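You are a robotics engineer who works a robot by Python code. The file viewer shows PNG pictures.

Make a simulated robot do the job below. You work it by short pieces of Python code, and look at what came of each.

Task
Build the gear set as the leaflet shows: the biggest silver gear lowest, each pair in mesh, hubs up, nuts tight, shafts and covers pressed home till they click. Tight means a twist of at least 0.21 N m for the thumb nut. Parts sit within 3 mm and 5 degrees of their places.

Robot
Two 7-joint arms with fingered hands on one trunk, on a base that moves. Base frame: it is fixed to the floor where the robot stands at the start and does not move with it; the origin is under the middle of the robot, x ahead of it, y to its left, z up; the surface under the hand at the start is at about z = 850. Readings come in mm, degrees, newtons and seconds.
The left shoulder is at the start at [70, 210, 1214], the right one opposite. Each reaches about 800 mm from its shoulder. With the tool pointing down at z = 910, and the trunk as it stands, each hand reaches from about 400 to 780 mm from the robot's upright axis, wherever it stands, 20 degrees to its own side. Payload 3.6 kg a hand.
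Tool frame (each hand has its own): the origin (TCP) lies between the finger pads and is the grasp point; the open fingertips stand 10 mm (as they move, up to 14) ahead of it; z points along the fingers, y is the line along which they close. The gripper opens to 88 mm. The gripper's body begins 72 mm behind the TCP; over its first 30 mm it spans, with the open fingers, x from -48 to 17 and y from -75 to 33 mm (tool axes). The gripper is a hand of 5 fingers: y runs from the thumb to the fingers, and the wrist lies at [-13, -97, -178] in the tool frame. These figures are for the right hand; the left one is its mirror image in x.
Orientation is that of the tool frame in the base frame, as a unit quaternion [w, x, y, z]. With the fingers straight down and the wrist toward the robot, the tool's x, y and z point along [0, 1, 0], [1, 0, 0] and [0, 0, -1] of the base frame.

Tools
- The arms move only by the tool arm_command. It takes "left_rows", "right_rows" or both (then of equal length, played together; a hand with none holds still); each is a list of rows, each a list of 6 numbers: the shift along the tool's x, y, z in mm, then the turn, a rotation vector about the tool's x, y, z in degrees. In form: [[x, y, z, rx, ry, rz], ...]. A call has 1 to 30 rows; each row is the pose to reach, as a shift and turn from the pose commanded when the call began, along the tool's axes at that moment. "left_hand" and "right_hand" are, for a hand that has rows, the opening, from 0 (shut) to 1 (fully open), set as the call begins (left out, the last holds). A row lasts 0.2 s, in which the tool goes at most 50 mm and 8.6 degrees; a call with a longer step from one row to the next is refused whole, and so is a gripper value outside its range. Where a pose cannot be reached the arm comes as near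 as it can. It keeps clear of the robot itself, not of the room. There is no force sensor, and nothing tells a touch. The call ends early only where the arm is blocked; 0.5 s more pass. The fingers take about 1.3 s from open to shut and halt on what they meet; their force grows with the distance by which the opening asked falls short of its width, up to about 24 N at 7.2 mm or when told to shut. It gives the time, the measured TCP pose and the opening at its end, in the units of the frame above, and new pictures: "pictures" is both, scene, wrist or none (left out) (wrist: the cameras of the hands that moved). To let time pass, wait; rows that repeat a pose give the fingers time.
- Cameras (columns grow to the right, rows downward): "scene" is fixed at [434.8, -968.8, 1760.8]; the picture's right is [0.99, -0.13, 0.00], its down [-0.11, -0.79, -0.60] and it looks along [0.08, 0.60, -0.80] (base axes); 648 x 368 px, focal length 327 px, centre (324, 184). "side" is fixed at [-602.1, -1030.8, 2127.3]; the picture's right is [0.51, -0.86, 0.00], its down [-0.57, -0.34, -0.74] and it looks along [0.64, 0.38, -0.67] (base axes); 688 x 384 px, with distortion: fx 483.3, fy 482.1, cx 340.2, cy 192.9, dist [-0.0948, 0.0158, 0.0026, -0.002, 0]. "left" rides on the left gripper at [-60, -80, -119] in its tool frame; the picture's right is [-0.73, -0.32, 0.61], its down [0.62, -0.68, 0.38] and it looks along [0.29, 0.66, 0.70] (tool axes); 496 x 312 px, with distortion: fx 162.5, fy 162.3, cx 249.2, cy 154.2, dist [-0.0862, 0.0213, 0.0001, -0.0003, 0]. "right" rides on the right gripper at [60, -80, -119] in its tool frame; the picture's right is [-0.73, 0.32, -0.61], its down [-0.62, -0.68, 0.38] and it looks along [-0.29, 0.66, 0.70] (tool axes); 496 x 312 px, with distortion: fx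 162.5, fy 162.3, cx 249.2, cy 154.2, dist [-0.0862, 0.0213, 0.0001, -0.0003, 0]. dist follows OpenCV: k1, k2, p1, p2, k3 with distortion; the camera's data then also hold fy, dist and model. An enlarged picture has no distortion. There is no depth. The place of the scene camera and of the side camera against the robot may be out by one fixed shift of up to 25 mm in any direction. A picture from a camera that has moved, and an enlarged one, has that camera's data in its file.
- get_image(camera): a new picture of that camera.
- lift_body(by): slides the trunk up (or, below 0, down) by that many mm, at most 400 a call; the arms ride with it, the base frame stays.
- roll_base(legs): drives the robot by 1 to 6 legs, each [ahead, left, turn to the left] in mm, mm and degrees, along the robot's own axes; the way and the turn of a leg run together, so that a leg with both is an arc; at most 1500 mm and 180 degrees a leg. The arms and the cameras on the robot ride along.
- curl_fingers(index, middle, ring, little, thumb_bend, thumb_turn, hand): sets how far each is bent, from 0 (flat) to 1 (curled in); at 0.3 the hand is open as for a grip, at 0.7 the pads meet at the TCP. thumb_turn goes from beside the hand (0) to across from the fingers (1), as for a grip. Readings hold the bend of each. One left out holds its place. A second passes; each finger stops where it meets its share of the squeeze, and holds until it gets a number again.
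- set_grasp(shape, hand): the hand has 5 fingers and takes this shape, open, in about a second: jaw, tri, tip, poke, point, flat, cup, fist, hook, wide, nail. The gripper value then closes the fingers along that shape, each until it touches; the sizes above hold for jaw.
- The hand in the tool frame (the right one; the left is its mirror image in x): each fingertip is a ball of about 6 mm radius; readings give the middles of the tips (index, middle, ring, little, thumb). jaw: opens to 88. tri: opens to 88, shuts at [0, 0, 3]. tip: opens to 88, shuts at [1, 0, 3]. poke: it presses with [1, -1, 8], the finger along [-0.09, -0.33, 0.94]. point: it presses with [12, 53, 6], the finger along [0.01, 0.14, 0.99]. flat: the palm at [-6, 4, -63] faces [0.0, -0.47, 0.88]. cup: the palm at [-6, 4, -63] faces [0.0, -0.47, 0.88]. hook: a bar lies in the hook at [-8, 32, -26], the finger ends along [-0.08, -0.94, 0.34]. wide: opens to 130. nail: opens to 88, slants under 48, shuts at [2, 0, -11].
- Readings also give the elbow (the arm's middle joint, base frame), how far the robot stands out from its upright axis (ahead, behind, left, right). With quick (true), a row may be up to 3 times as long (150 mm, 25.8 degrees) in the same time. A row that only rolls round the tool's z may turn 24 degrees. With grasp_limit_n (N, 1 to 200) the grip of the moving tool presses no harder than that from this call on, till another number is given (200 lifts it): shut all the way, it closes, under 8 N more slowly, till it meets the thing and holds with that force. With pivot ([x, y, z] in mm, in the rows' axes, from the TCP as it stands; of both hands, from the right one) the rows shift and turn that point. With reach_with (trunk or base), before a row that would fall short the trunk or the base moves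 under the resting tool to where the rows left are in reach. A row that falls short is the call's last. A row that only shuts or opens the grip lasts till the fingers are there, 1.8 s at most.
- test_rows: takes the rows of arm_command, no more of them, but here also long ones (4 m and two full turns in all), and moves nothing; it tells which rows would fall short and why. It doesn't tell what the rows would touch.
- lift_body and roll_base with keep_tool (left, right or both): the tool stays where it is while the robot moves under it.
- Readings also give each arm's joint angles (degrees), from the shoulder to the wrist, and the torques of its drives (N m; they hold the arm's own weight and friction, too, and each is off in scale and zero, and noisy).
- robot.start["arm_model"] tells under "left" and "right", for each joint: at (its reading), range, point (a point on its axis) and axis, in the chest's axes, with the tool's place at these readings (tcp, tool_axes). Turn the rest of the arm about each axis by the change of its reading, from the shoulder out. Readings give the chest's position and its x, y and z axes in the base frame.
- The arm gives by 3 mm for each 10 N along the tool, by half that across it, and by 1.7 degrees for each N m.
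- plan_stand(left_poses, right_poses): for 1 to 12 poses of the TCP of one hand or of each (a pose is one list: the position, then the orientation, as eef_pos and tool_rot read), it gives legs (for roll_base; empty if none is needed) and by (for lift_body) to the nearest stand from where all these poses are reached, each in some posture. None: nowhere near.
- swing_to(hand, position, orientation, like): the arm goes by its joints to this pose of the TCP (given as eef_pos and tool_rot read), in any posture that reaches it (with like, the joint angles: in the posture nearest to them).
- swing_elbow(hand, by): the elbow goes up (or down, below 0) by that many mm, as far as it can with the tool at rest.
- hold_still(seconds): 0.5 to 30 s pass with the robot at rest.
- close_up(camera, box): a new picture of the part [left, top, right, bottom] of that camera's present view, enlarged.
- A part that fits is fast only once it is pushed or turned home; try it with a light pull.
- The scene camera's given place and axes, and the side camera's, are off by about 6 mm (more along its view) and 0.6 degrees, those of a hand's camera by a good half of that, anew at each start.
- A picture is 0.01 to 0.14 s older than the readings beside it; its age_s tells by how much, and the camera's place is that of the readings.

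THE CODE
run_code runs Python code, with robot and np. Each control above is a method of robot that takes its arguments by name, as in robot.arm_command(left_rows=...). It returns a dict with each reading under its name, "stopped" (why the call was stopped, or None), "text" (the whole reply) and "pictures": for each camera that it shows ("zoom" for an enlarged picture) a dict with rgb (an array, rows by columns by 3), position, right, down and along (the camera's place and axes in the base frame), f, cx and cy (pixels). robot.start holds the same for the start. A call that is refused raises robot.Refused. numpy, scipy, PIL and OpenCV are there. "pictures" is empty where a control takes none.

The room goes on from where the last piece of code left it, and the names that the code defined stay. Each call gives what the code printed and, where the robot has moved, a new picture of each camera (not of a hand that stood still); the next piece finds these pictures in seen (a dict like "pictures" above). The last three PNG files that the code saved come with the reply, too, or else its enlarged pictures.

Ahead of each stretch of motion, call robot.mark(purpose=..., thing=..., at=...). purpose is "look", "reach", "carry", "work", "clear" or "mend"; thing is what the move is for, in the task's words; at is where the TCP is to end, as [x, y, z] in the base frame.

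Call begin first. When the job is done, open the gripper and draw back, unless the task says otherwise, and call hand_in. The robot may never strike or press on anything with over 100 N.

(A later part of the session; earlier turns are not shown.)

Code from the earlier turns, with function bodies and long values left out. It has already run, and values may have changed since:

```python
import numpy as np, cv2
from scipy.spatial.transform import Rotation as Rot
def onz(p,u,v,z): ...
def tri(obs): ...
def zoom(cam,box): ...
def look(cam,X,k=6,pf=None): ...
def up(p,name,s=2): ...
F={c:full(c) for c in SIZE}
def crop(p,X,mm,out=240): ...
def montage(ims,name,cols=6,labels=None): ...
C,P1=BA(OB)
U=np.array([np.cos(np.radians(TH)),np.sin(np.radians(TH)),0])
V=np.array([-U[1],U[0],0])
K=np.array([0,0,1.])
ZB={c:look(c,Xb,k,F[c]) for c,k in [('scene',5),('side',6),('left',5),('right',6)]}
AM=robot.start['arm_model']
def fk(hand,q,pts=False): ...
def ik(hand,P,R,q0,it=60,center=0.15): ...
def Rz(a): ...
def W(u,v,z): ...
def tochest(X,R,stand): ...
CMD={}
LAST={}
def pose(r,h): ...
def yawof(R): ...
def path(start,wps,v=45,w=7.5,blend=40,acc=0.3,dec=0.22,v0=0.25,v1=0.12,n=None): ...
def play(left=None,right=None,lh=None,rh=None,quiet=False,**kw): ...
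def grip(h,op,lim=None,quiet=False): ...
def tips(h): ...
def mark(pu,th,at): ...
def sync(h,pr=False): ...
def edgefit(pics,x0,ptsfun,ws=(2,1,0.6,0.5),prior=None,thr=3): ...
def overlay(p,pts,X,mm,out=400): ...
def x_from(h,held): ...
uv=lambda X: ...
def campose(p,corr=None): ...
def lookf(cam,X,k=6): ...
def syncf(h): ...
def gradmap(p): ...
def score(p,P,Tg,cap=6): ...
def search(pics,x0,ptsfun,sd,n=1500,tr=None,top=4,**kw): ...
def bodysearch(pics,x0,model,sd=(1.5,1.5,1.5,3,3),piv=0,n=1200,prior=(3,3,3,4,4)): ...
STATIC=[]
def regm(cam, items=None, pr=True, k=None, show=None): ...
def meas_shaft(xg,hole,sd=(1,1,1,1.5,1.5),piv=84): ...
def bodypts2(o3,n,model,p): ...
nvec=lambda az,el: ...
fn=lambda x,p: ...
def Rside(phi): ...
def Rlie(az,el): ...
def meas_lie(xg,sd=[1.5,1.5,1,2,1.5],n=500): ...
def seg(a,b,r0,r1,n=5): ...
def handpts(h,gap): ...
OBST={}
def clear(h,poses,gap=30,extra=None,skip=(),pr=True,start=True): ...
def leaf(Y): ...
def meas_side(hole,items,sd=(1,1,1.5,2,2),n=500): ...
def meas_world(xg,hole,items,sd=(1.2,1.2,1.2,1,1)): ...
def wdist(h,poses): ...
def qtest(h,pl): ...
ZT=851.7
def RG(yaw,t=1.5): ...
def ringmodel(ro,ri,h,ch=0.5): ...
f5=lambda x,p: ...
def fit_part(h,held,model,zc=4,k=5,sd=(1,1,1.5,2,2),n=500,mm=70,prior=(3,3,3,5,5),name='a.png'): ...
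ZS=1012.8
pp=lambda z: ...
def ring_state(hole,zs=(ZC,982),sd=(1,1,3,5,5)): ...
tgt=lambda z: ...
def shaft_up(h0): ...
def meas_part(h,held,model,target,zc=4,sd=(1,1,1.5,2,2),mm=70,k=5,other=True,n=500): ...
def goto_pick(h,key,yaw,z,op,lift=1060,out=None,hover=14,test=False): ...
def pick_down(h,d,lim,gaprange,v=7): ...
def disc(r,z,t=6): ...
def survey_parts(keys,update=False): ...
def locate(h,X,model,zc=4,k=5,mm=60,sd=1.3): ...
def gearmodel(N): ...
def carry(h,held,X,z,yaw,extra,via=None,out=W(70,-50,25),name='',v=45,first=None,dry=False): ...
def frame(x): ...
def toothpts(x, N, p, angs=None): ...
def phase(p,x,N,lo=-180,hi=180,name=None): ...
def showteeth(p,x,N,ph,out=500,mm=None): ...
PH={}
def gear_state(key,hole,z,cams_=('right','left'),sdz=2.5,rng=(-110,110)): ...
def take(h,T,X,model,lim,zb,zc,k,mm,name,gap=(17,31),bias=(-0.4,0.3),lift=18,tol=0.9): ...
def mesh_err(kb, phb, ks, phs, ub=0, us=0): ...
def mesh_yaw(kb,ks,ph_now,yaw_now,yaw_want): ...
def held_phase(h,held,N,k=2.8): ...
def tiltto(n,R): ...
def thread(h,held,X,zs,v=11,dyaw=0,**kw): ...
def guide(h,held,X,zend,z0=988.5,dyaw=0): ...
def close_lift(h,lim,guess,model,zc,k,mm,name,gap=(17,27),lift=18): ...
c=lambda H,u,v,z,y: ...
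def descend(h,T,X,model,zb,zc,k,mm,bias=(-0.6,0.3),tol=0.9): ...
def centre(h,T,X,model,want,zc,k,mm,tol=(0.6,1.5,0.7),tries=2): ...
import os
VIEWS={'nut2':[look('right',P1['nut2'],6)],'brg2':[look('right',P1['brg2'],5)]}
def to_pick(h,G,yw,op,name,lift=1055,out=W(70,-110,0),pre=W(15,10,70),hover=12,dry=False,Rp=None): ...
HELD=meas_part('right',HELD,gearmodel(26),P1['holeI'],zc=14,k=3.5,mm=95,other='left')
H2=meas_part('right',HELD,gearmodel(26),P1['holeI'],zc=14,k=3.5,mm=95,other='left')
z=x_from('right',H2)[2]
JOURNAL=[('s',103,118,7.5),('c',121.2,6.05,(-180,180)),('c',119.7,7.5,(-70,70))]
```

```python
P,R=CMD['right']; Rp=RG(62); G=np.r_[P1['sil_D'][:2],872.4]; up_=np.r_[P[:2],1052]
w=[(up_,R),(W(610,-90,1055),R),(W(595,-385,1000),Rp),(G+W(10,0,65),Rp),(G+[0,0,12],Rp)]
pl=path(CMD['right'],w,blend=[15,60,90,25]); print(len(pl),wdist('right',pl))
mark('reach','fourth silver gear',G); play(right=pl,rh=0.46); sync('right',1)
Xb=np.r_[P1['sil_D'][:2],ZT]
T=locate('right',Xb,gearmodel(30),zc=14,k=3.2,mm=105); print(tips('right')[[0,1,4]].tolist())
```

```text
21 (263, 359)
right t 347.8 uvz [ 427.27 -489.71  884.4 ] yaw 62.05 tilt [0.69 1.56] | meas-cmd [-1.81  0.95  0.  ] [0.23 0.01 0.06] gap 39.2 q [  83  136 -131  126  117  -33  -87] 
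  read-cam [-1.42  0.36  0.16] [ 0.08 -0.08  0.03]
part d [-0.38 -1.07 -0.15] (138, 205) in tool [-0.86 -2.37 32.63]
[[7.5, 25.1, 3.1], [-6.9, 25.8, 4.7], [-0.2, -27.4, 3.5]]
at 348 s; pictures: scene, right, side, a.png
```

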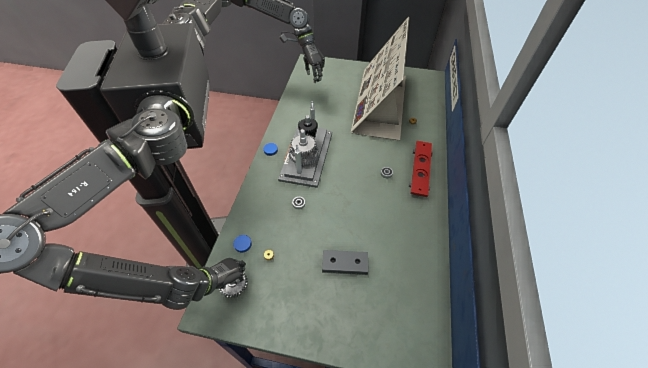

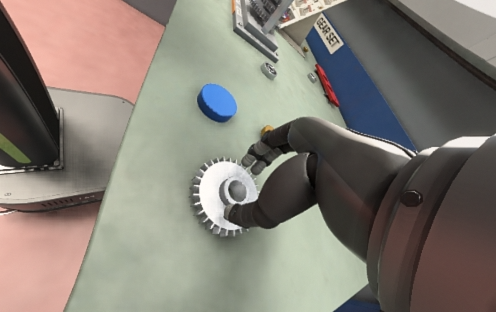

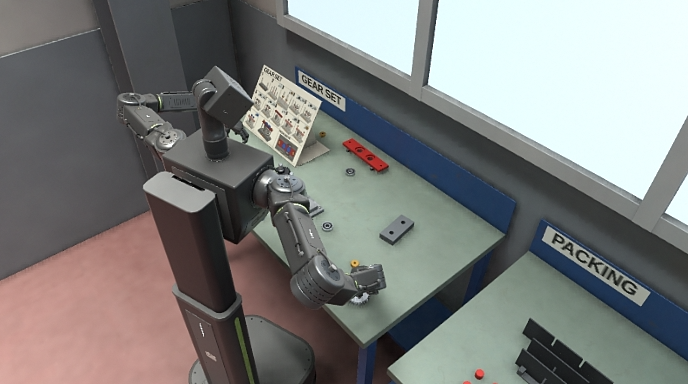

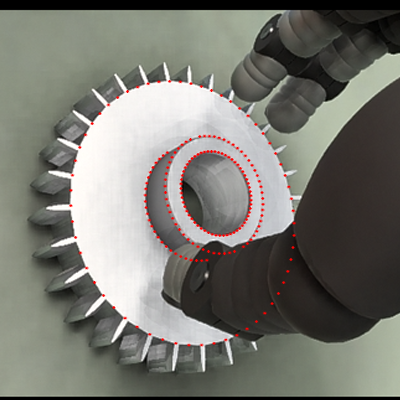

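```python
VIEWS['cov2']=[look('right',P1['cov2'],5)]
T=centre('right',T,Xb,gearmodel(30),(0.2,-0.6,20.4),14,3.2,105,tol=(0.7,1.6,0.9),tries=2)
assert abs(T[0]-0.2)<0.9 and abs(T[2]-20.5)<1.0
HELD=close_lift('right',17,[0,-1,21],gearmodel(30),14,3.2,105,'fourth silver gear')
ph=held_phase('right',HELD,30,3.2)
yw=mesh_yaw('blk_26','sil_D',ph,yawof(pose(LAST,'right')[1]),47); print(yw)
```

```text
part d [-0.36  0.23  0.27] (139, 205) in tool [ 1.81 -1.04 21.67]
part d [-0.49 -0.45 -0.19] (120, 205) in tool [ 0.01 -0.46 21.02]
closed 24.7 [[6.3, 18.1, 3.5], [-7.7, 18.4, 2.9], [-1.1, -18.5, 1.3]]
right t 352.8 uvz [ 429.46 -492.32  891.  ] yaw 62.10 tilt [0.79 1.32] | meas-cmd [ 0.85 -1.18  0.47] [ 0.15 -0.26  0.04] gap 20.1 q [  80  135 -129  126  120  -32  -88] 
  read-cam [-0.    0.13  2.11] [-0.14 -0.17  0.1 ]
held [ 0.47 -0.71 20.97] [-0.06  1.12] (102, 205) at [ 428.93 -492.35  867.91] tilt [ 0.   -0.43]
[[8.3, 16.0, 2.9], [-6.8, 16.2, 3.2], [-0.1, -18.6, 2.1]] tip radii [18.15 18.08 18.25]
phase (4.75, 2.1414390927547546) yaw 61.996033707559825
43.263874475971555
at 353 s; pictures: scene, right, side, a.png
```

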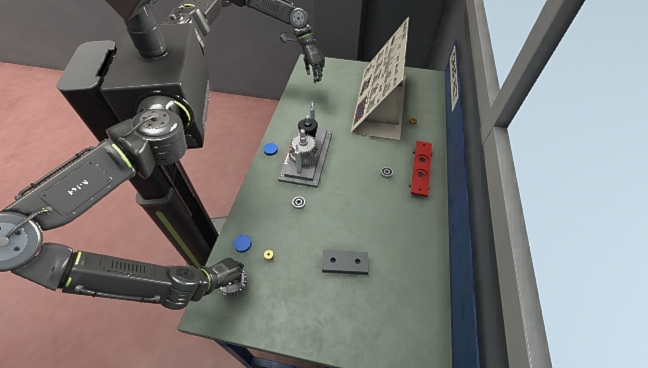

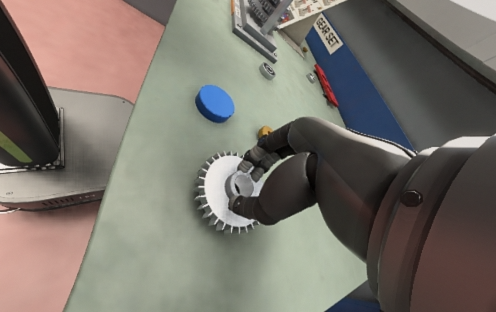

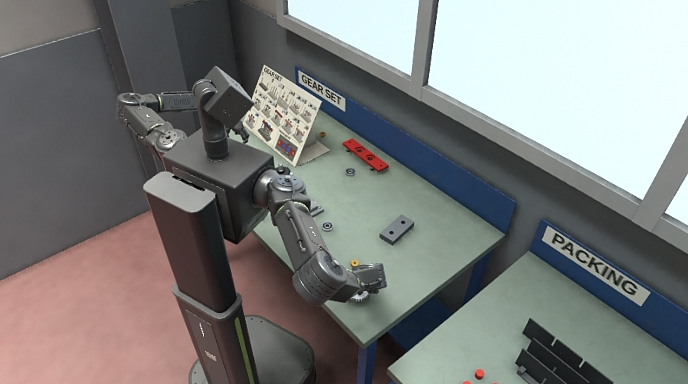

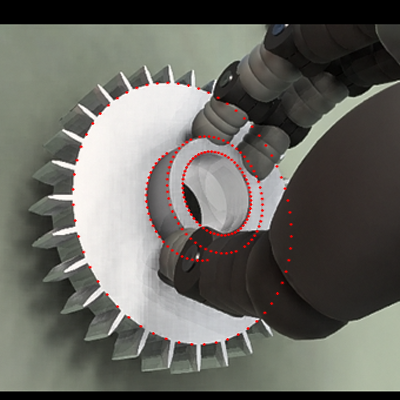

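```python
carry('right',HELD,P1['holeO'],ZS+5.5,yw+12,disc(40,15.5),via=[(W(590,-385,990),RG(61)),(W(605,-170,1060),RG(57))],out=W(50,-40,24),name='fourth silver gear onto the output shaft',v=32,first=W(30,10,55))
HELD=meas_part('right',HELD,gearmodel(30),P1['holeO'],zc=14,k=3.2,mm=105,other=False)
```

```text
clear: [('shO', (5.0, 24, 'held')), ('shI', (22.4, 24, 'held')), ('postOstud', (23.0, 20, 'held')), ('postO', (36.3, 24, 'held')), ('g4b', (40.3, 24, 'held'))]
25 (269, 323)
right t 359.2 uvz [ 514.58  -18.58 1037.3 ] yaw 55.23 tilt [0.79 0.7 ] | meas-cmd [-4.27  1.02 -1.98] [-0.18 -0.1  -0.03] gap 19.0 q [  94   29 -102  134   48  -69   78] 
  read-cam [-1.25 -1.4  -0.31] [-0.04 -0.11 -0.  ]
[[6.5, 16.5, 4.0], [-6.8, 16.2, 3.2], [0.2, -19.0, 3.3]] [12.89, 0.94, 7.08, 0.47, -0.86, 0.17, 0.13]
  regm right [ 1.19  0.86 -0.43  0.06 -0.16  0.03] (427, 655)
one cam: off [-2.37  1.5 ] z 1015.9 tilt [-0.61 -0.1 ] (105, 205)
held [ 0.23 -0.53 22.18] [0.44 0.48]
at 359 s; pictures: scene, right, side, a.png
```

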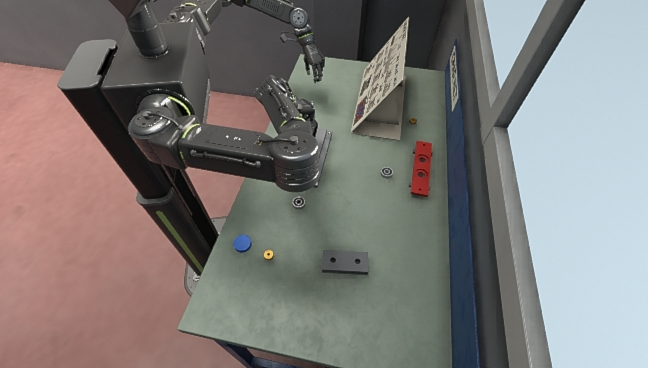

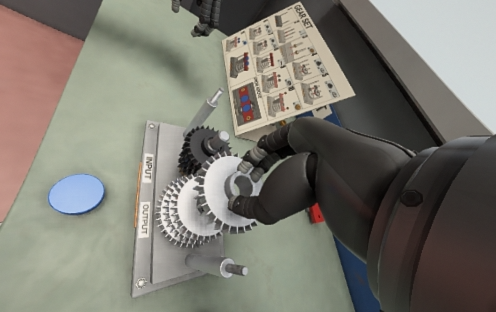

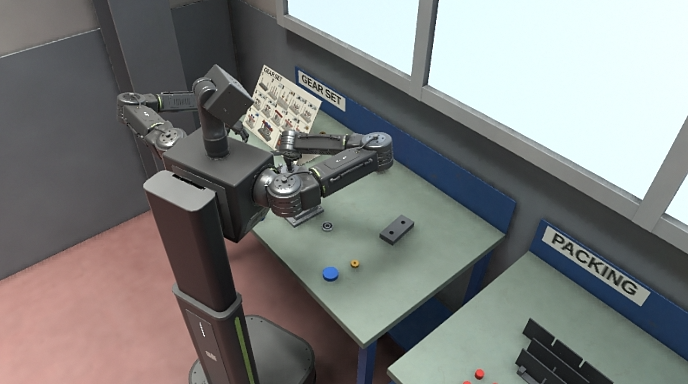

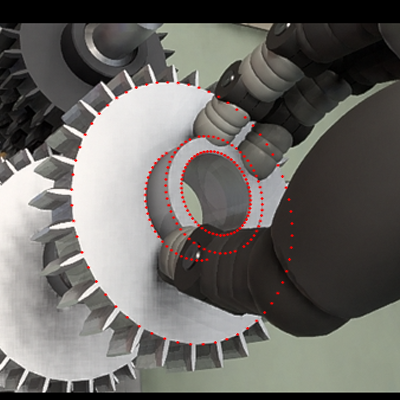

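```python
thread('right',HELD,P1['holeO'],[1015,990.5]); sync('right',1); print(tips('right')[[0,1,4]].tolist())
HELD=meas_part('right',HELD,gearmodel(30),P1['holeO'],zc=14,k=3.2,mm=105,other='left')
ph=held_phase('right',HELD,30,3.2)
xb=PH['blk_26'][1]; pb=[phase(lookf(c,xb[:3]+[0,0,12],k),xb,26,-110,110) for c,k in(('left',6),('right',3.5))]; print(pb,PH['blk_26'][0])
me=mesh_err('blk_26',PH['blk_26'][0],'sil_D',ph); print('me',me)
```

```text
right t 360.6 uvz [ 519.62  -18.71 1014.3 ] yaw 55.33 tilt [0.17 0.44] | meas-cmd [0.78 0.84 1.62] [-0.21 -0.27  0.02] gap 19.0 q [  91   30 -104  132   44  -68   78] 
  read-cam [ 0.71 -0.34  0.39] [ 0.01 -0.13  0.02]
[[6.5, 16.5, 4.0], [-6.8, 16.2, 3.2], [0.2, -19.0, 3.3]]
  regm right [ 0.42  1.33 -0.27  0.1  -0.02  0.09] (495, 655)
one cam: off [ 0.28 -0.08] z 991.7 tilt [0.7  0.11] (102, 205)
held [ 0.23 -0.66 22.18] [-0.23  0.92]
phase (8.950000000000001, 1.932582770802918) yaw 55.31345608045439
[(5.15, 0.24841989835141357), (10.0, 1.183939775879278)] 9.8
me -0.046388888888889035
at 361 s; pictures: scene, right, side, a.png
```

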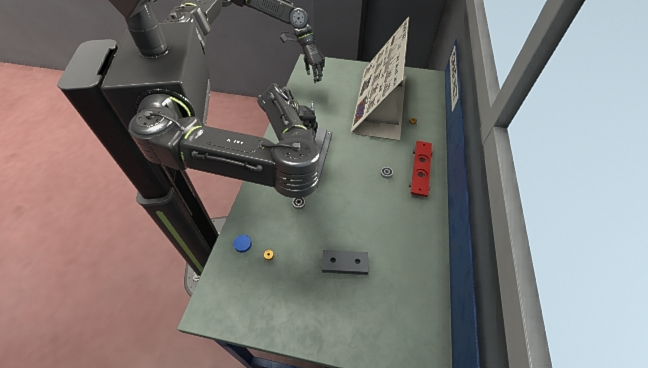

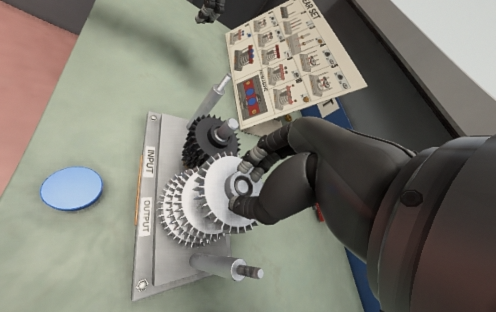

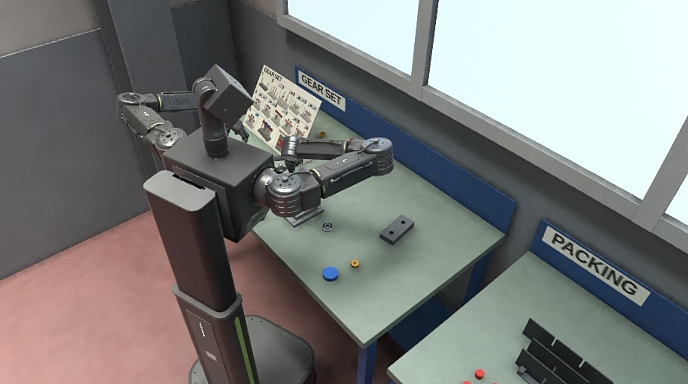

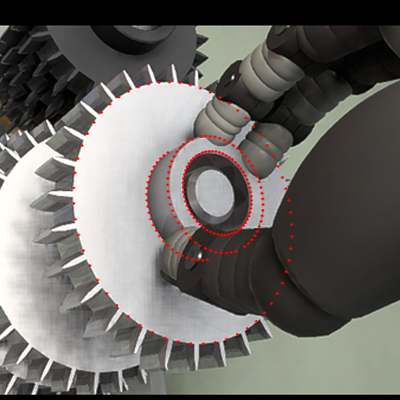

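```python
mark('carry','fourth silver gear into mesh',np.r_[P1['holeO'][:2],989])
guide('right',HELD,P1['holeO'],967.3,dyaw=-me*12); sync('right',1); print(tips('right')[[0,1,4]].tolist())
STATIC[3]=(STATIC[3][0],JOURNAL,108)
H2=meas_part('right',HELD,gearmodel(30),P1['holeO'],zc=14,k=3.2,mm=105,other=False)
z=x_from('right',H2)[2]; assert z<971
mark('clear','fourth silver gear',CMD['right'][0]); grip('right',0.45)
x=gear_state('sil_D',P1['holeO'],966,cams_=('right','left'))
print(mesh_err('blk_26',PH['blk_26'][0],'sil_D',PH['sil_D'][0]))
```

```text
right t 362.5 uvz [517.96 -21.84 989.6 ] yaw 55.75 tilt [1.13 0.66] | meas-cmd [-0.63 -2.41  0.12] [ 0.03 -0.42 -0.13] gap 19.3 q [  88   29 -106  131   39  -67   78] 
  read-cam [-0.51 -2.62  0.26] [-0.1  -0.18  0.06]
[[6.8, 15.7, 2.9], [-6.8, 16.2, 4.2], [-0.3, -18.3, 2.0]]
  regm right [ 0.62  0.72 -0.32  0.04 -0.1  -0.12] (480, 620)
one cam: off [-0.35  0.11] z 967.5 tilt [ 2.09 -1.36] (89, 205)
held [ 1.01 -0.4  22.02] [-2.87  1.08]
right t 364.2 uvz [517.93 -21.75 989.9 ] yaw 55.75 tilt [1.13 0.66] | meas-cmd [-0.75 -1.78  0.34] [ 0.03 -0.24 -0.08] gap 39.6 q [  88   29 -106  131   39  -67   78] 
sil_D off [-0.11 -0.4 ] z-seat -0.20 tilt [0.17 0.23] (189, 410)
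  phase [(8.5, 1.33), (8.25, 0.82)] pitch 12.00
-0.08388888888888957
at 364 s; pictures: scene, right, side, a.png
```

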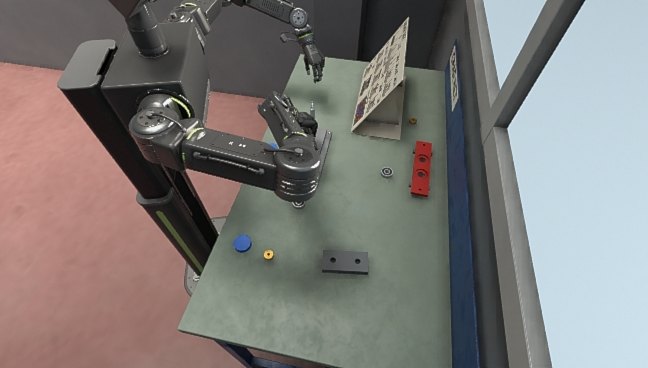

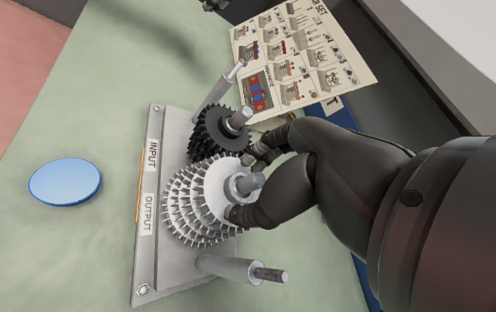

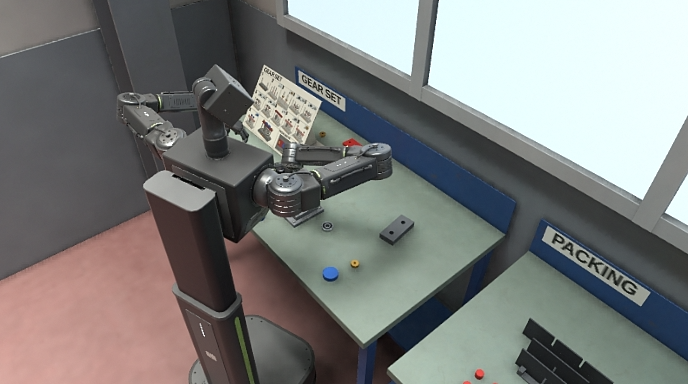

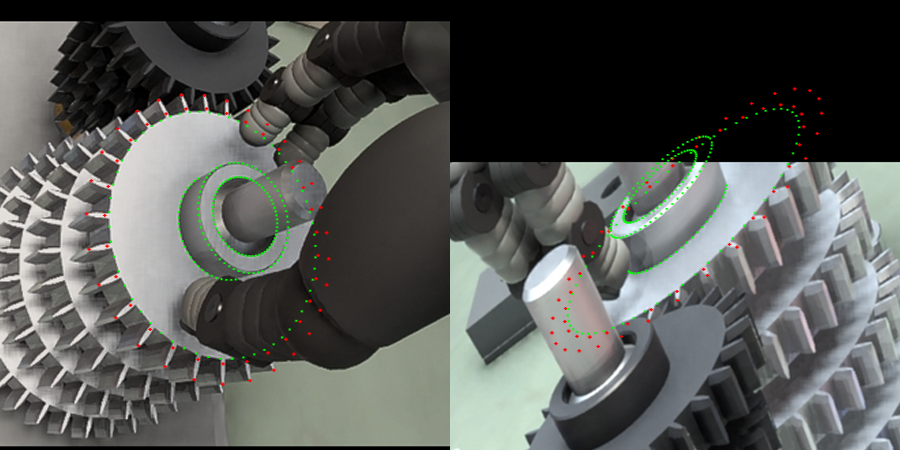

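```python
XB=W(930,27,870)
ps=look('scene',XB,5.5); pd=look('side',XB,6); pl_=look('left',XB,5)
montage([ps['rgb'],pd['rgb'],pl_['rgb']],'a.png',2)
pz=look('right',W(715,270,960),3.2); up(pz,'b.png',2)
print([ (k,v['rgb'].shape) for k,v in ZB.items()] if isinstance(ZB,dict) else type(ZB))
```

```text
[('scene', (368, 648, 3)), ('side', (382, 688, 3)), ('left', (312, 496, 3)), ('right', (312, 496, 3))]
at 364 s; pictures: a.png, b.png
```

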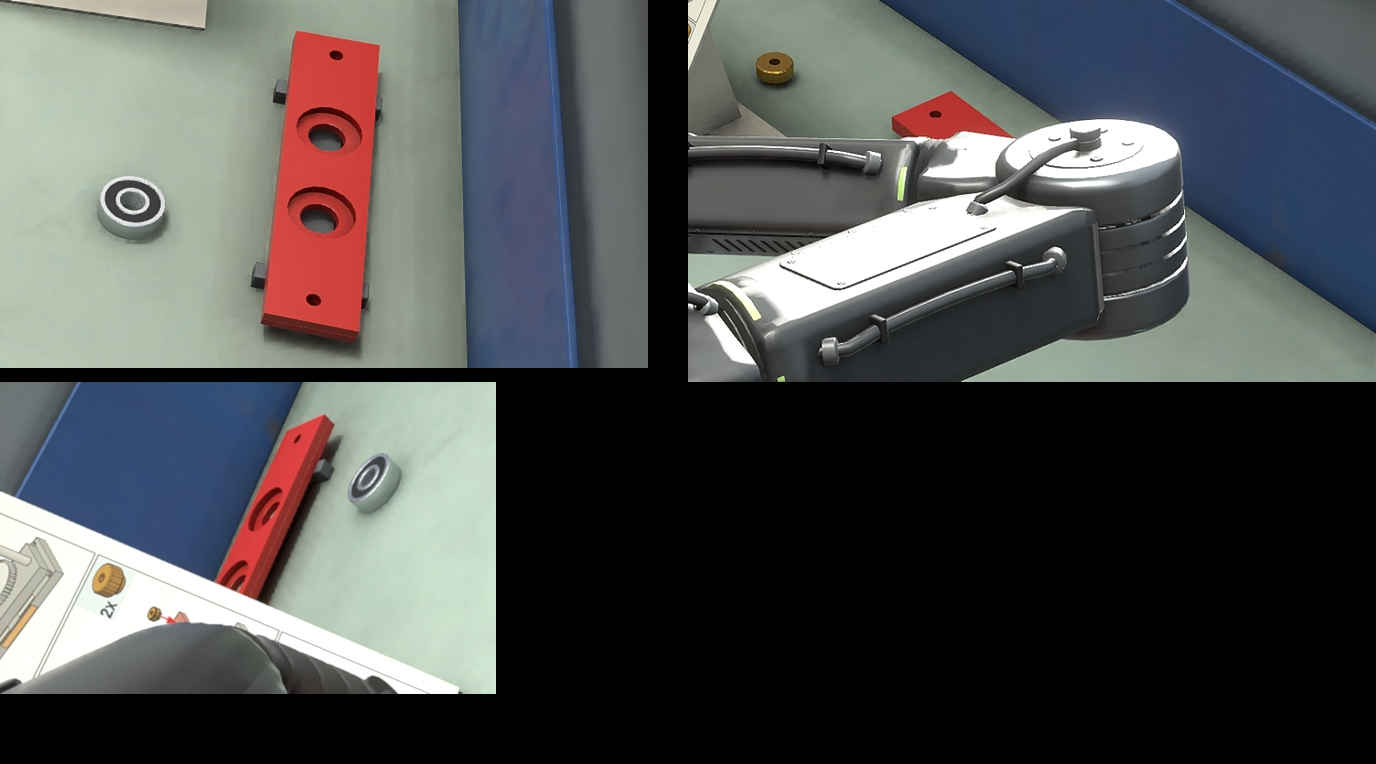

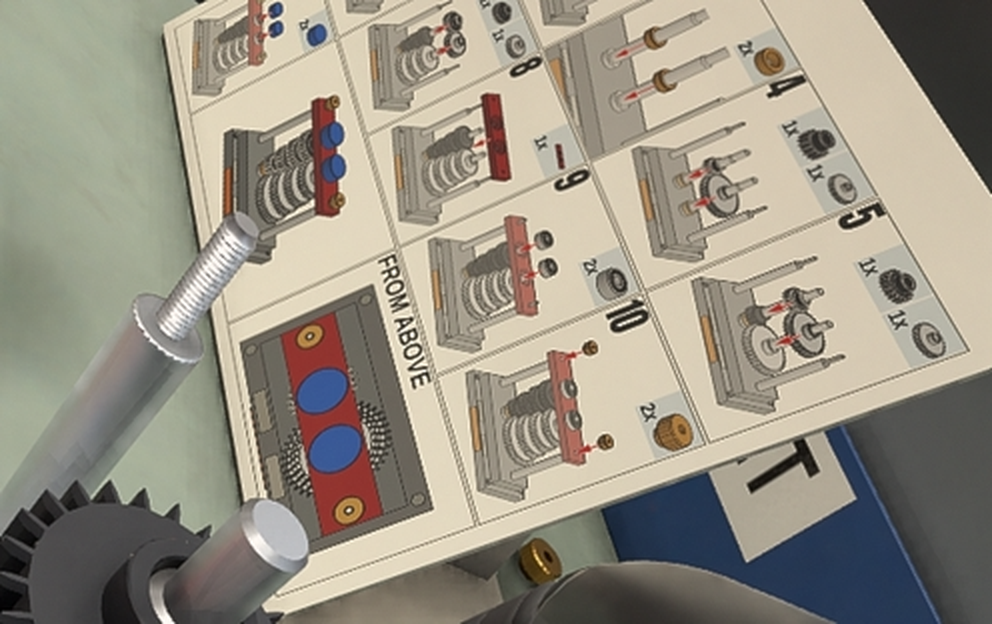

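```python
regm('scene',k=6); regm('left')
ps=lookf('scene',XB,5.5); pl_=lookf('left',XB,5)
h1=tri([(ps,313,299),(pl_,297,57)]); print(h1)
h2=tri([(ps,321,212),(pl_,266,127)]); print(h2)
```

```text
  regm scene [-0.29  1.45 -1.58  0.05  0.    0.04] (154, 620)
  regm left [-0.87 -0.78 -0.89 -0.02  0.06  0.03] (243, 310)
(array([ 847.62, -376.7 ,  875.89]), [0.08, 0.08])
(array([ 873.44, -312.11,  875.48]), [0.54, 0.54])
at 364 s; pictures: 1647_zoom.png, 1649_zoom.png, 1651_zoom.png
```

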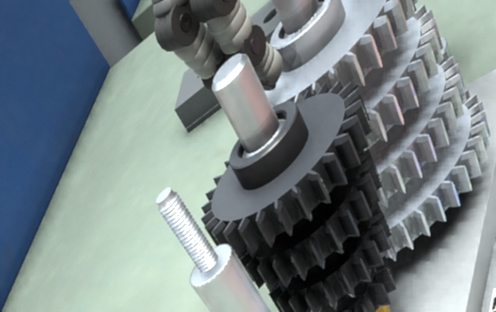

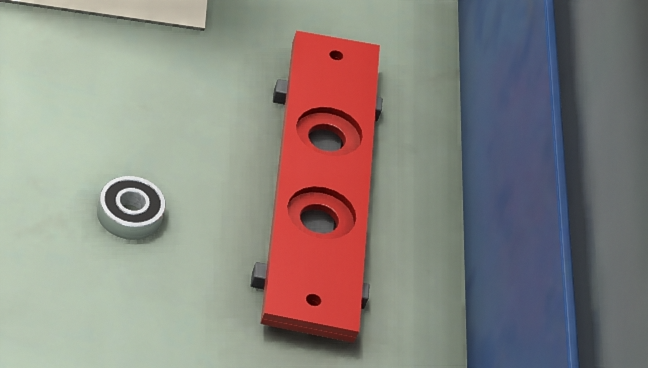

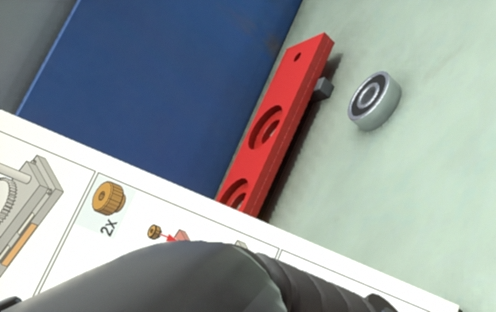

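```python
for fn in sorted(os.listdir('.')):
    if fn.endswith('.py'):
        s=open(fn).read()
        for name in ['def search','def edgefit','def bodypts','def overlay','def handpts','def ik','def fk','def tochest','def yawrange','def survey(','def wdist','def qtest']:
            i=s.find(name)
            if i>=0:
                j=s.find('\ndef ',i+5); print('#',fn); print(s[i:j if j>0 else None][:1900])
for q in [(296,31),(380,45),(361,332),(262,315),(336,55),(313,299),(329,130),(321,212)]: print(q,uv(onz(ps,*q,875.7)))
up(crop(ps,onz(ps,313,299,875.7),90,500),'a.png',1) if False else None
pz=lookf('scene',onz(ps,313,299,875.7),6); im=pz['rgb'][84:284,174:474]; from PIL import Image
Image.fromarray(im).resize((1200,800),Image.BICUBIC).save('a.png')
```

```text
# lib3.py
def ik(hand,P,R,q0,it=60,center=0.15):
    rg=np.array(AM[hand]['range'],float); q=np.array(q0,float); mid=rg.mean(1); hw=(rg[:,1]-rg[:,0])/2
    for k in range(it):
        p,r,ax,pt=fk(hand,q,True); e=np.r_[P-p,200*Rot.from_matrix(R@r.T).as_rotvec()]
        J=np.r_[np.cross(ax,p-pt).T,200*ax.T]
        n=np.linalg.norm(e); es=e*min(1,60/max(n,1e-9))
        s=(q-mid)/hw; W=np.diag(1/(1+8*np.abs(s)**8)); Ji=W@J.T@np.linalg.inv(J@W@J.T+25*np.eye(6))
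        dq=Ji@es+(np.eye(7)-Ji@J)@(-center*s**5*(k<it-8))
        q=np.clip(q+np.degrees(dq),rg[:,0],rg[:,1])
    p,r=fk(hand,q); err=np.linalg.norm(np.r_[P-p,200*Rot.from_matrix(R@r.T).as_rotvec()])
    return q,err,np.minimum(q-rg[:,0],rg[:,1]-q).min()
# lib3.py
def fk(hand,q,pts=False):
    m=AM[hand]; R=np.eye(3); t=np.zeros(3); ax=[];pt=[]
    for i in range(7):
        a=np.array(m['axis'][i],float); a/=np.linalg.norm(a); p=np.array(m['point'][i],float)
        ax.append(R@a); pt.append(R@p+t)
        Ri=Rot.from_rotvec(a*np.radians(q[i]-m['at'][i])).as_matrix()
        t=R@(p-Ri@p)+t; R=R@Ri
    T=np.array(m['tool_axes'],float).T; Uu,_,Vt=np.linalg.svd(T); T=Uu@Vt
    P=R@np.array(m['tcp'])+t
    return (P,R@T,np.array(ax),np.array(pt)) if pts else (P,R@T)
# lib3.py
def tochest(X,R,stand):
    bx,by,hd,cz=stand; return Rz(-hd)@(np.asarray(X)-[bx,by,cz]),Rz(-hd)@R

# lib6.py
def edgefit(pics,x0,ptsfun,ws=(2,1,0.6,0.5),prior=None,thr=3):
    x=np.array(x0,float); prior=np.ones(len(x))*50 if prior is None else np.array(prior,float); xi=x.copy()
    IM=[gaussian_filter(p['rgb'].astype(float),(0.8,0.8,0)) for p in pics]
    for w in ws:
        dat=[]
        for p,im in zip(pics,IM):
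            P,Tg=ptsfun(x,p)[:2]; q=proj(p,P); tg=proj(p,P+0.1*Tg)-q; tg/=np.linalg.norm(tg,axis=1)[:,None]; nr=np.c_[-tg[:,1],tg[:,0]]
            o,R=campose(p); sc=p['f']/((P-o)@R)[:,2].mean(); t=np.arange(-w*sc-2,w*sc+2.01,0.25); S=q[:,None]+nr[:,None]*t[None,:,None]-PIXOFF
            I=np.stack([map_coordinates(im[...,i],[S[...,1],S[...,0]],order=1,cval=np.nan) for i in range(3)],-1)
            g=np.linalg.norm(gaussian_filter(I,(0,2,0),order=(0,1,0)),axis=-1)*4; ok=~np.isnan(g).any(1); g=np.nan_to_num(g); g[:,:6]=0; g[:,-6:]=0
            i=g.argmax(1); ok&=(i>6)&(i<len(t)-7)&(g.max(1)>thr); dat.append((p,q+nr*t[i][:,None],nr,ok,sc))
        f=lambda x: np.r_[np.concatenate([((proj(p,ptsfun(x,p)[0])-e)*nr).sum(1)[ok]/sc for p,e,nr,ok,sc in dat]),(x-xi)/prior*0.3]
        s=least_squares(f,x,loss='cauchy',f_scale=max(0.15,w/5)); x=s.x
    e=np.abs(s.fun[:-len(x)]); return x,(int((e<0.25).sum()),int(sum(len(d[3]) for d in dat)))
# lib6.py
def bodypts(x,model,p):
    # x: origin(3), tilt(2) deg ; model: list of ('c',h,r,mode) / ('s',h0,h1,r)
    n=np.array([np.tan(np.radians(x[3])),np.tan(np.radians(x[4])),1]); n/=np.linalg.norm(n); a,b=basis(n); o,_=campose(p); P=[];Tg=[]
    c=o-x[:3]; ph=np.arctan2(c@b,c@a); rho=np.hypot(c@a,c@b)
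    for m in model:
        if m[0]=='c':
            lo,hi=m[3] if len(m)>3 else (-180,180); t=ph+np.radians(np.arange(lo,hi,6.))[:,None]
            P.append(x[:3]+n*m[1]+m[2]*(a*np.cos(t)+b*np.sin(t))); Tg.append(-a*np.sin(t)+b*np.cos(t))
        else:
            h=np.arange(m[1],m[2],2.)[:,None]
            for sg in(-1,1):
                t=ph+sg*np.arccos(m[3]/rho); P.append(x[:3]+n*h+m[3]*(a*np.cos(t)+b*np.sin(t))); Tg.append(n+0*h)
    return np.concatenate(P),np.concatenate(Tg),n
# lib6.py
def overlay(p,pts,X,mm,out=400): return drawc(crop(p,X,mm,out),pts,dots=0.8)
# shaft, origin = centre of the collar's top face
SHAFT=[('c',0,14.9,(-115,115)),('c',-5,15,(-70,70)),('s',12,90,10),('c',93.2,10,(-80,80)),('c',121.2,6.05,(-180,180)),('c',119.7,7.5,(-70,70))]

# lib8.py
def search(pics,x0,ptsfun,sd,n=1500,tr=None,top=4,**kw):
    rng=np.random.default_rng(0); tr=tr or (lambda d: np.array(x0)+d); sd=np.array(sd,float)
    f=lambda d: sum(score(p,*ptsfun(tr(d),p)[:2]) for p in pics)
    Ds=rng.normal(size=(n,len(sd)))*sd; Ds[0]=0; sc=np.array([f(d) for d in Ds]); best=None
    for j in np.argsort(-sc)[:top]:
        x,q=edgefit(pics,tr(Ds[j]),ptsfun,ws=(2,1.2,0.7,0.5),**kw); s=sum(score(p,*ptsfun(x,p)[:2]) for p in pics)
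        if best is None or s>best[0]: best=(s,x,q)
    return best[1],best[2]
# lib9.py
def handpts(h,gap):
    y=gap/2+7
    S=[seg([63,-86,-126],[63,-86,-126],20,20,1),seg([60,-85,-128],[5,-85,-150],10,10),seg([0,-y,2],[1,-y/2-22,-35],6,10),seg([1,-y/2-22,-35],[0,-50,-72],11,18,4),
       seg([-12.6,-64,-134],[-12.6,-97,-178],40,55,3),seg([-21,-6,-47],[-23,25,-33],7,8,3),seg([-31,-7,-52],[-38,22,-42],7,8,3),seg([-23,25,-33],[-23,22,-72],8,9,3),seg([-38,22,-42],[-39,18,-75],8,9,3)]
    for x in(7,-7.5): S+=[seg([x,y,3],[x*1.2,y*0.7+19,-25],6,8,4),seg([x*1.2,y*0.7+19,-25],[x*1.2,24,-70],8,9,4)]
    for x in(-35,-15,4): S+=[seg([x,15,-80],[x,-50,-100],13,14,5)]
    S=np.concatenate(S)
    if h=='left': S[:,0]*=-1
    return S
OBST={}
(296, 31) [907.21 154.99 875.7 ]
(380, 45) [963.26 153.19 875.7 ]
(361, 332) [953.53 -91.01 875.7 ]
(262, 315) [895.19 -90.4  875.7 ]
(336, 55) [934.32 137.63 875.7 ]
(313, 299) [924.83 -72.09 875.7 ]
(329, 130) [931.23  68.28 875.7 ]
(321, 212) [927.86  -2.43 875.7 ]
at 364 s; pictures: a.png
```

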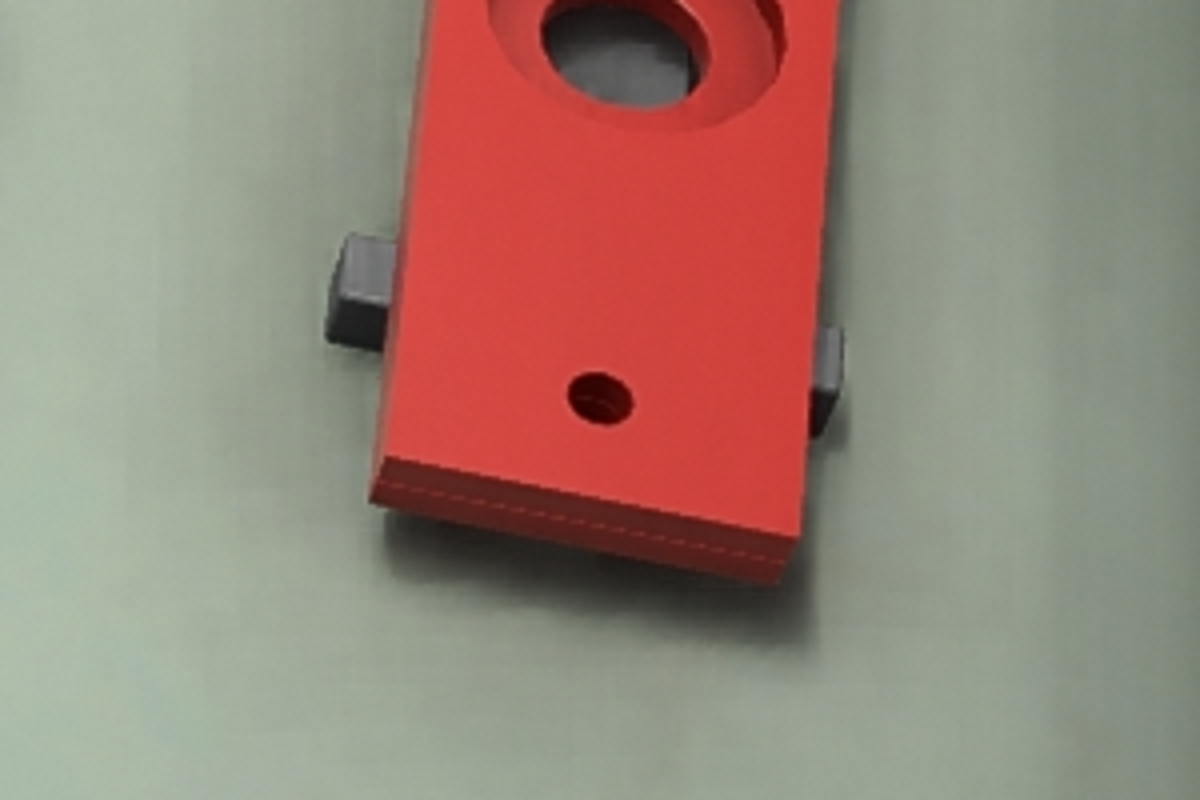

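```python
src='''
BR=dict(L=244,Wd=56,t=12,rp=21.7,d=6,rt=12,rh=4.6)
def brR(x): return Rot.from_rotvec(np.radians(x[4]*U+x[5]*V)).as_matrix()@Rz(x[3])@np.c_[U,V,K]
def brlocal(B,c,parts='all'):
    # origin: middle of the top face; axes: across, along, up; c: camera in these axes
    L,Wd,t=B['L']/2,B['Wd']/2,B['t']; P=[];Tg=[]
    def line(a,b,st=3.):
        a,b=np.array(a,float),np.array(b,float); n=max(int(np.linalg.norm(b-a)/st),2); s=(np.arange(n)[:,None]+.5)/n; P.append(a+(b-a)*s); Tg.append((b-a)/np.linalg.norm(b-a)+0*s)
    def ring(y,z,r,n,keep=None):
        a=np.linspace(0,2*np.pi,n,endpoint=False); p=np.c_[r*np.cos(a),y+r*np.sin(a),z+0*a]; tg=np.c_[-np.sin(a),np.cos(a),0*a]
        P.append(p); Tg.append(tg)
    for s in(-1,1):
        line([s*Wd,-L,0],[s*Wd,L,0]); line([-Wd,s*L,0],[Wd,s*L,0],2)
        ring(s*105,0,B['rh'],20); ring(s*35,0,B['rp'],48); ring(s*35,-B['d'],B['rt'],30)
    sx=np.sign(c[0]); line([sx*Wd,-L,-t],[sx*Wd,L,-t]); sy=np.sign(c[1]); line([-Wd,sy*L,-t],[Wd,sy*L,-t],2)
    return np.concatenate(P),np.concatenate(Tg)
def brpts(x,p,B=None,c=None):
    R=brR(x); o,_=campose(p); cc=(o-x[:3])@R; P,Tg=brlocal(B or BR,cc); return P@R.T+x[:3],Tg@R.T
'''
open('lib11.py','w').write(src); exec(src)
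x0=np.r_[W(929.6,32.8,875.7),-2.6,0,0]
ks=['L','Wd','t','rp','d','rt','rh']
def f2(x,p):
    # fixed point counts while sizes vary
    B0=BR; R=brR(x); o,_=campose(p); cc=(o-x[:3])@R; P,Tg=brlocal(B0,cc); B=dict(zip(ks,x[6:])); P=P.copy()
    L,Wd=B0['L']/2,B0['Wd']/2
    ex=np.isclose(np.abs(P[:,0]),Wd); ey=np.isclose(np.abs(P[:,1]),L); rr=~(ex|ey)
    Q=P.copy(); Q[ex,0]*=B['Wd']/B0['Wd']; Q[ey,1]*=B['L']/B0['L']; Q[np.isclose(P[:,2],-B0['t']),2]=-B['t']
    for y,z,r,k in[(105,0,B0['rh'],'rh'),(35,0,B0['rp'],'rp'),(35,-B0['d'],B0['rt'],'rt')]:
        for s in(-1,1):
            m=rr&np.isclose(P[:,2],z)&np.isclose(np.hypot(P[:,0],P[:,1]-s*y),r); Q[m,0]=P[m,0]*B[k]/r; Q[m,1]=s*y+(P[m,1]-s*y)*B[k]/r
            if k=='rt': Q[m,2]=-B['d']
    return Q@R.T+x[:3],Tg@R.T
x,q=edgefit([ps,pl_],np.r_[x0,[BR[k] for k in ks]],f2,ws=(3,2,1,0.6,0.5),prior=[5,5,5,2,.1,.1]+[5]*7)
print(uv(x[:3]),x[3:6],dict(zip(ks,x[6:].round(2))),q)
montage([overlay(p,f2(x,p)[0],x[:3],260,650) for p in(ps,pl_)],'a.png')
```

```text
[929.86  32.44 875.39] [-2.53  0.05 -0.01] {'L': np.float64(244.09), 'Wd': np.float64(56.38), 't': np.float64(11.72), 'rp': np.float64(21.1), 'd': np.float64(6.18), 'rt': np.float64(11.83), 'rh': np.float64(4.39)} (620, 1046)
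at 364 s; pictures: a.png
```

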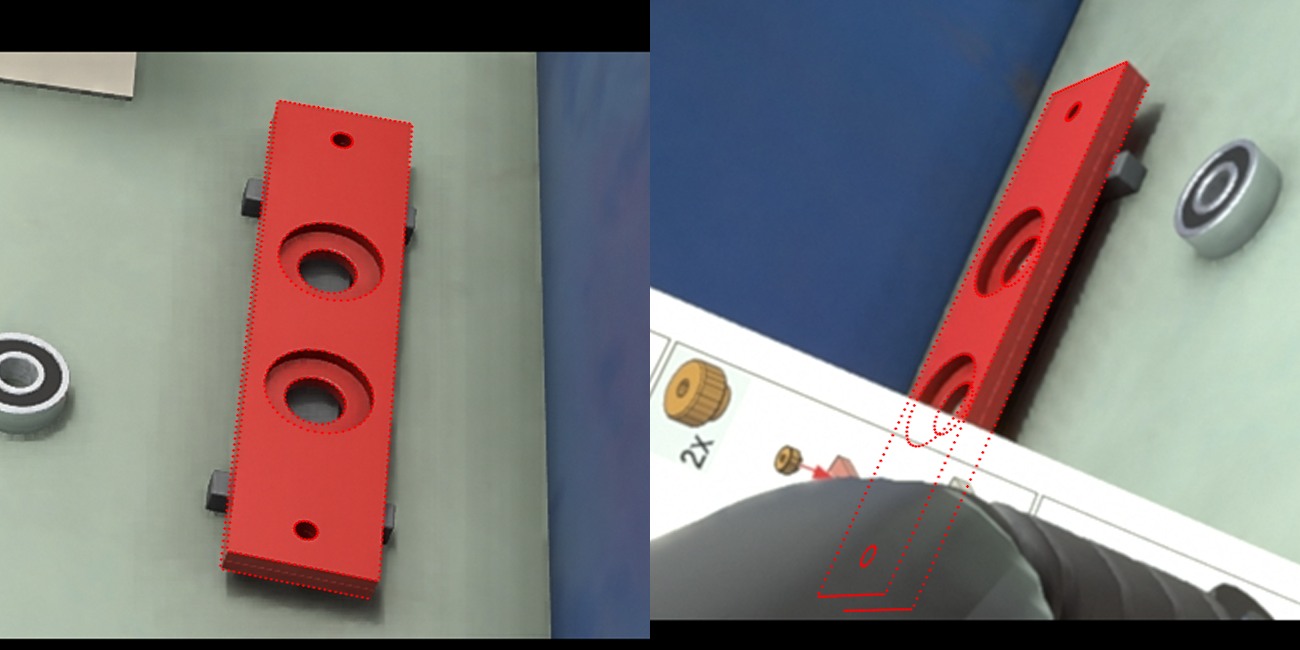

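```python
BR.update(L=244,Wd=56.2,t=12,rp=21.2,d=6,rt=12,rh=4.45); XBR=np.r_[x[:3],x[3],0,0]
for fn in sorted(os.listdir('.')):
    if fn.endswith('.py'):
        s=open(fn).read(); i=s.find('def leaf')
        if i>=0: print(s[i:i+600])
print({k:v for k,v in LAST.items() if k not in('pictures','text') and not k.startswith('left') and not k.startswith('right')})
print({k:v for k,v in LAST.items() if 'out' in k or 'elbow' in k})
print(AM['right']['range'],AM['left']['range'],AM['right']['point'])
a=zoom('scene',[20,20,380,320]); b=zoom('side',[100,60,420,384]); c=zoom('scene',[335,5,455,150])
montage([a['rgb'],b['rgb'],c['rgb'],F['side']['rgb']],'a.png',2)
```

```text
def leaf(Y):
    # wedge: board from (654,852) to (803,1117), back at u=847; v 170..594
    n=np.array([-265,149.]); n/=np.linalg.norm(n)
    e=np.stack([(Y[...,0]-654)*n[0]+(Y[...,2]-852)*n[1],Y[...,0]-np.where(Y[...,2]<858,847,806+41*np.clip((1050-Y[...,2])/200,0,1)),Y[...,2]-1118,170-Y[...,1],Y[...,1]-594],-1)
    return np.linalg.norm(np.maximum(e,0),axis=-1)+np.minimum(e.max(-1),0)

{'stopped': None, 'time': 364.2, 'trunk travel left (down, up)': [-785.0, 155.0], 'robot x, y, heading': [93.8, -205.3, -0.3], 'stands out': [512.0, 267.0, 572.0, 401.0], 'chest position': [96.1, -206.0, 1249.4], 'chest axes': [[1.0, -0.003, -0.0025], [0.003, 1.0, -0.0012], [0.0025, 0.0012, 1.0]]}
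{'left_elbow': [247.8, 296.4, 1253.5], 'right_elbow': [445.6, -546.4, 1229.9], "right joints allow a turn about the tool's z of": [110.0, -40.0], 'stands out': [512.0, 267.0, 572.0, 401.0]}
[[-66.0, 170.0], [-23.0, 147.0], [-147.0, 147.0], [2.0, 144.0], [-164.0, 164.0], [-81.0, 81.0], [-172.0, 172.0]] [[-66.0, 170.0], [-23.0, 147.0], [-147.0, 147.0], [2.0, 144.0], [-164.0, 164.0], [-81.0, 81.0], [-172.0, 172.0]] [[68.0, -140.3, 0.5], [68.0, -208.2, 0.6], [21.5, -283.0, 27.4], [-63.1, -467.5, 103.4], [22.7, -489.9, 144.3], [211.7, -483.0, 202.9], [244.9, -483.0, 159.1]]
at 364 s; pictures: a.png
```

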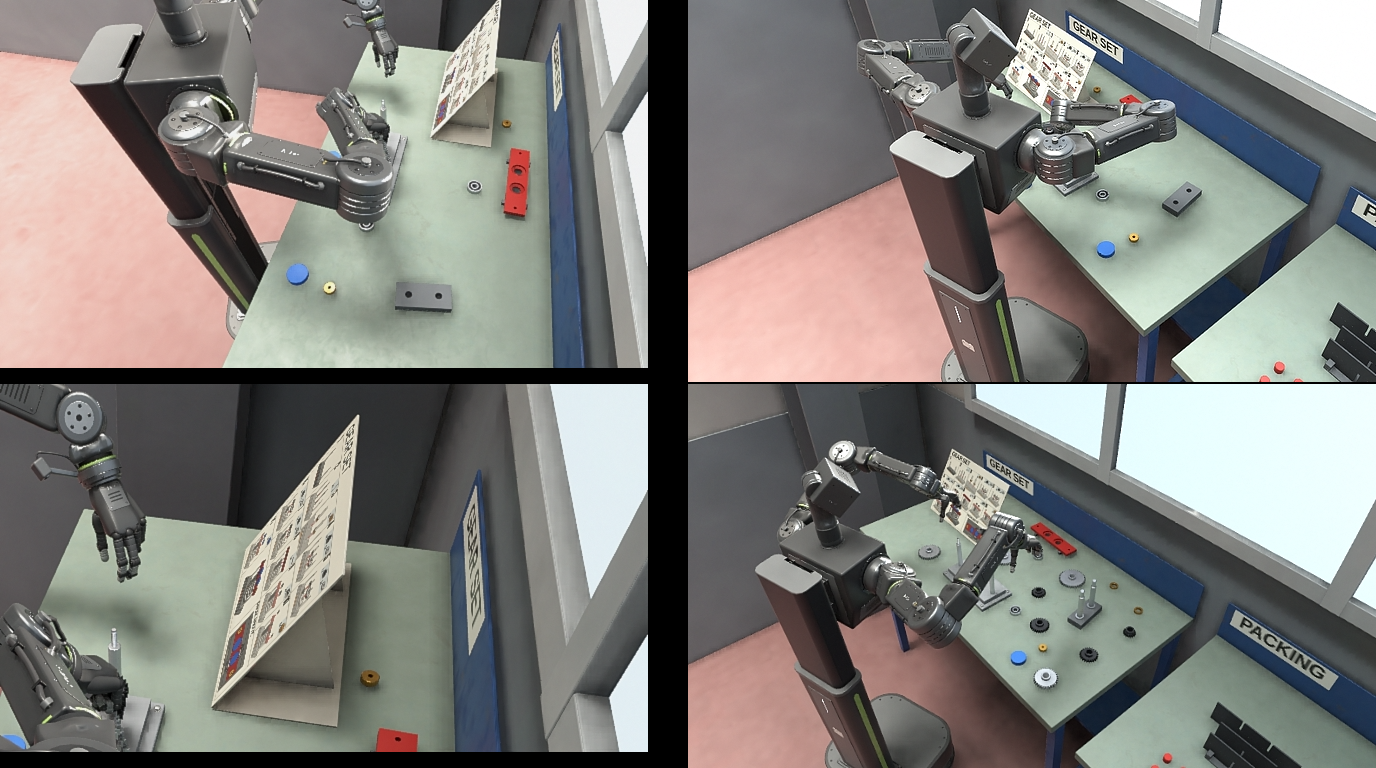

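```python
print('gusset foot',uv(onz(c,335,302,854)),uv(onz(c,245,287,854)),'plate corner',uv(onz(c,338,341,853)))
src='''
def stand_now():
    c=LAST['chest position']; return (c[0],c[1],LAST['robot x, y, heading'][2],c[2])
def armpts(h,P,R,stand,q0):
    p,r=tochest(P,R,stand); q,err,mg=ik(h,p,r,q0,it=40,center=0.05); _,_,ax,pt=fk(h,q,True); B=np.array([stand[0],stand[1],stand[3]]); w=lambda a: Rz(stand[2])@a+B
    return q,err,mg,w(pt[1]),w(pt[3]),w(pt[5])
def obsdist(X,skip=()):
    out={}
    for k,o in OBST.items():
        if k in skip: continue
        Y=np.stack([X@U,X@V,X[...,2]],-1)
        if o[0]=='cyl': dr=np.hypot(X[...,0]-o[1][0],X[...,1]-o[1][1])-o[2]; dz=X[...,2]-o[3]; d=np.where((dr<0)&(dz<0),np.maximum(dr,dz),np.hypot(np.maximum(dr,0),np.maximum(dz,0)))
        elif o[0]=='box': e=np.maximum(np.array(o[1])-Y,Y-np.array(o[2])); d=np.linalg.norm(np.maximum(e,0),axis=-1)+np.minimum(e.max(-1),0)
        else: d=o[1](Y)
        out[k]=d
    return out
def armcheck(h,poses,stand=None,q0=None,pr=True):
    stand=stand or stand_now(); q=np.array(LAST[h+'_joints'] if q0 is None else q0,float); worst=(1e9,); E=0; M=1e9
    for i,(P,R) in enumerate(poses):
        q,err,mg,s,e,w=armpts(h,P,R,stand,q); E=max(E,err); M=min(M,mg)
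        S=np.r_[seg(s,e,65,65,6),seg(e,w,62,48,8)]
        for k,d in obsdist(S[:,:3]).items():
            m=(d-S[:,3]).min()
            if m<worst[0]: worst=(round(float(m)),k,i)
    if pr: print(h,'ik err %.1f margin %.0f'%(E,M),'arm clear',worst,'q',q.round(),'elbow',uv(e).round(),'reach %.0f'%np.linalg.norm(w-s))
    return q,E,M,worst
'''
open('lib12.py','w').write(src); exec(src)
print([k for k in LAST if k.startswith('left')])
```

```text
gusset foot [839.5  257.46 854.  ] [696.34 263.1  854.  ] plate corner [849.72 172.93 853.  ]
['left_eef_pos', 'left_tool_rot', 'left_finger_gap', 'left_shape', 'left_bend', 'left_fingertips', 'left_joint angles', 'left_joint torques', 'left_elbow']
at 364 s; pictures: none, as the robot has not moved
```

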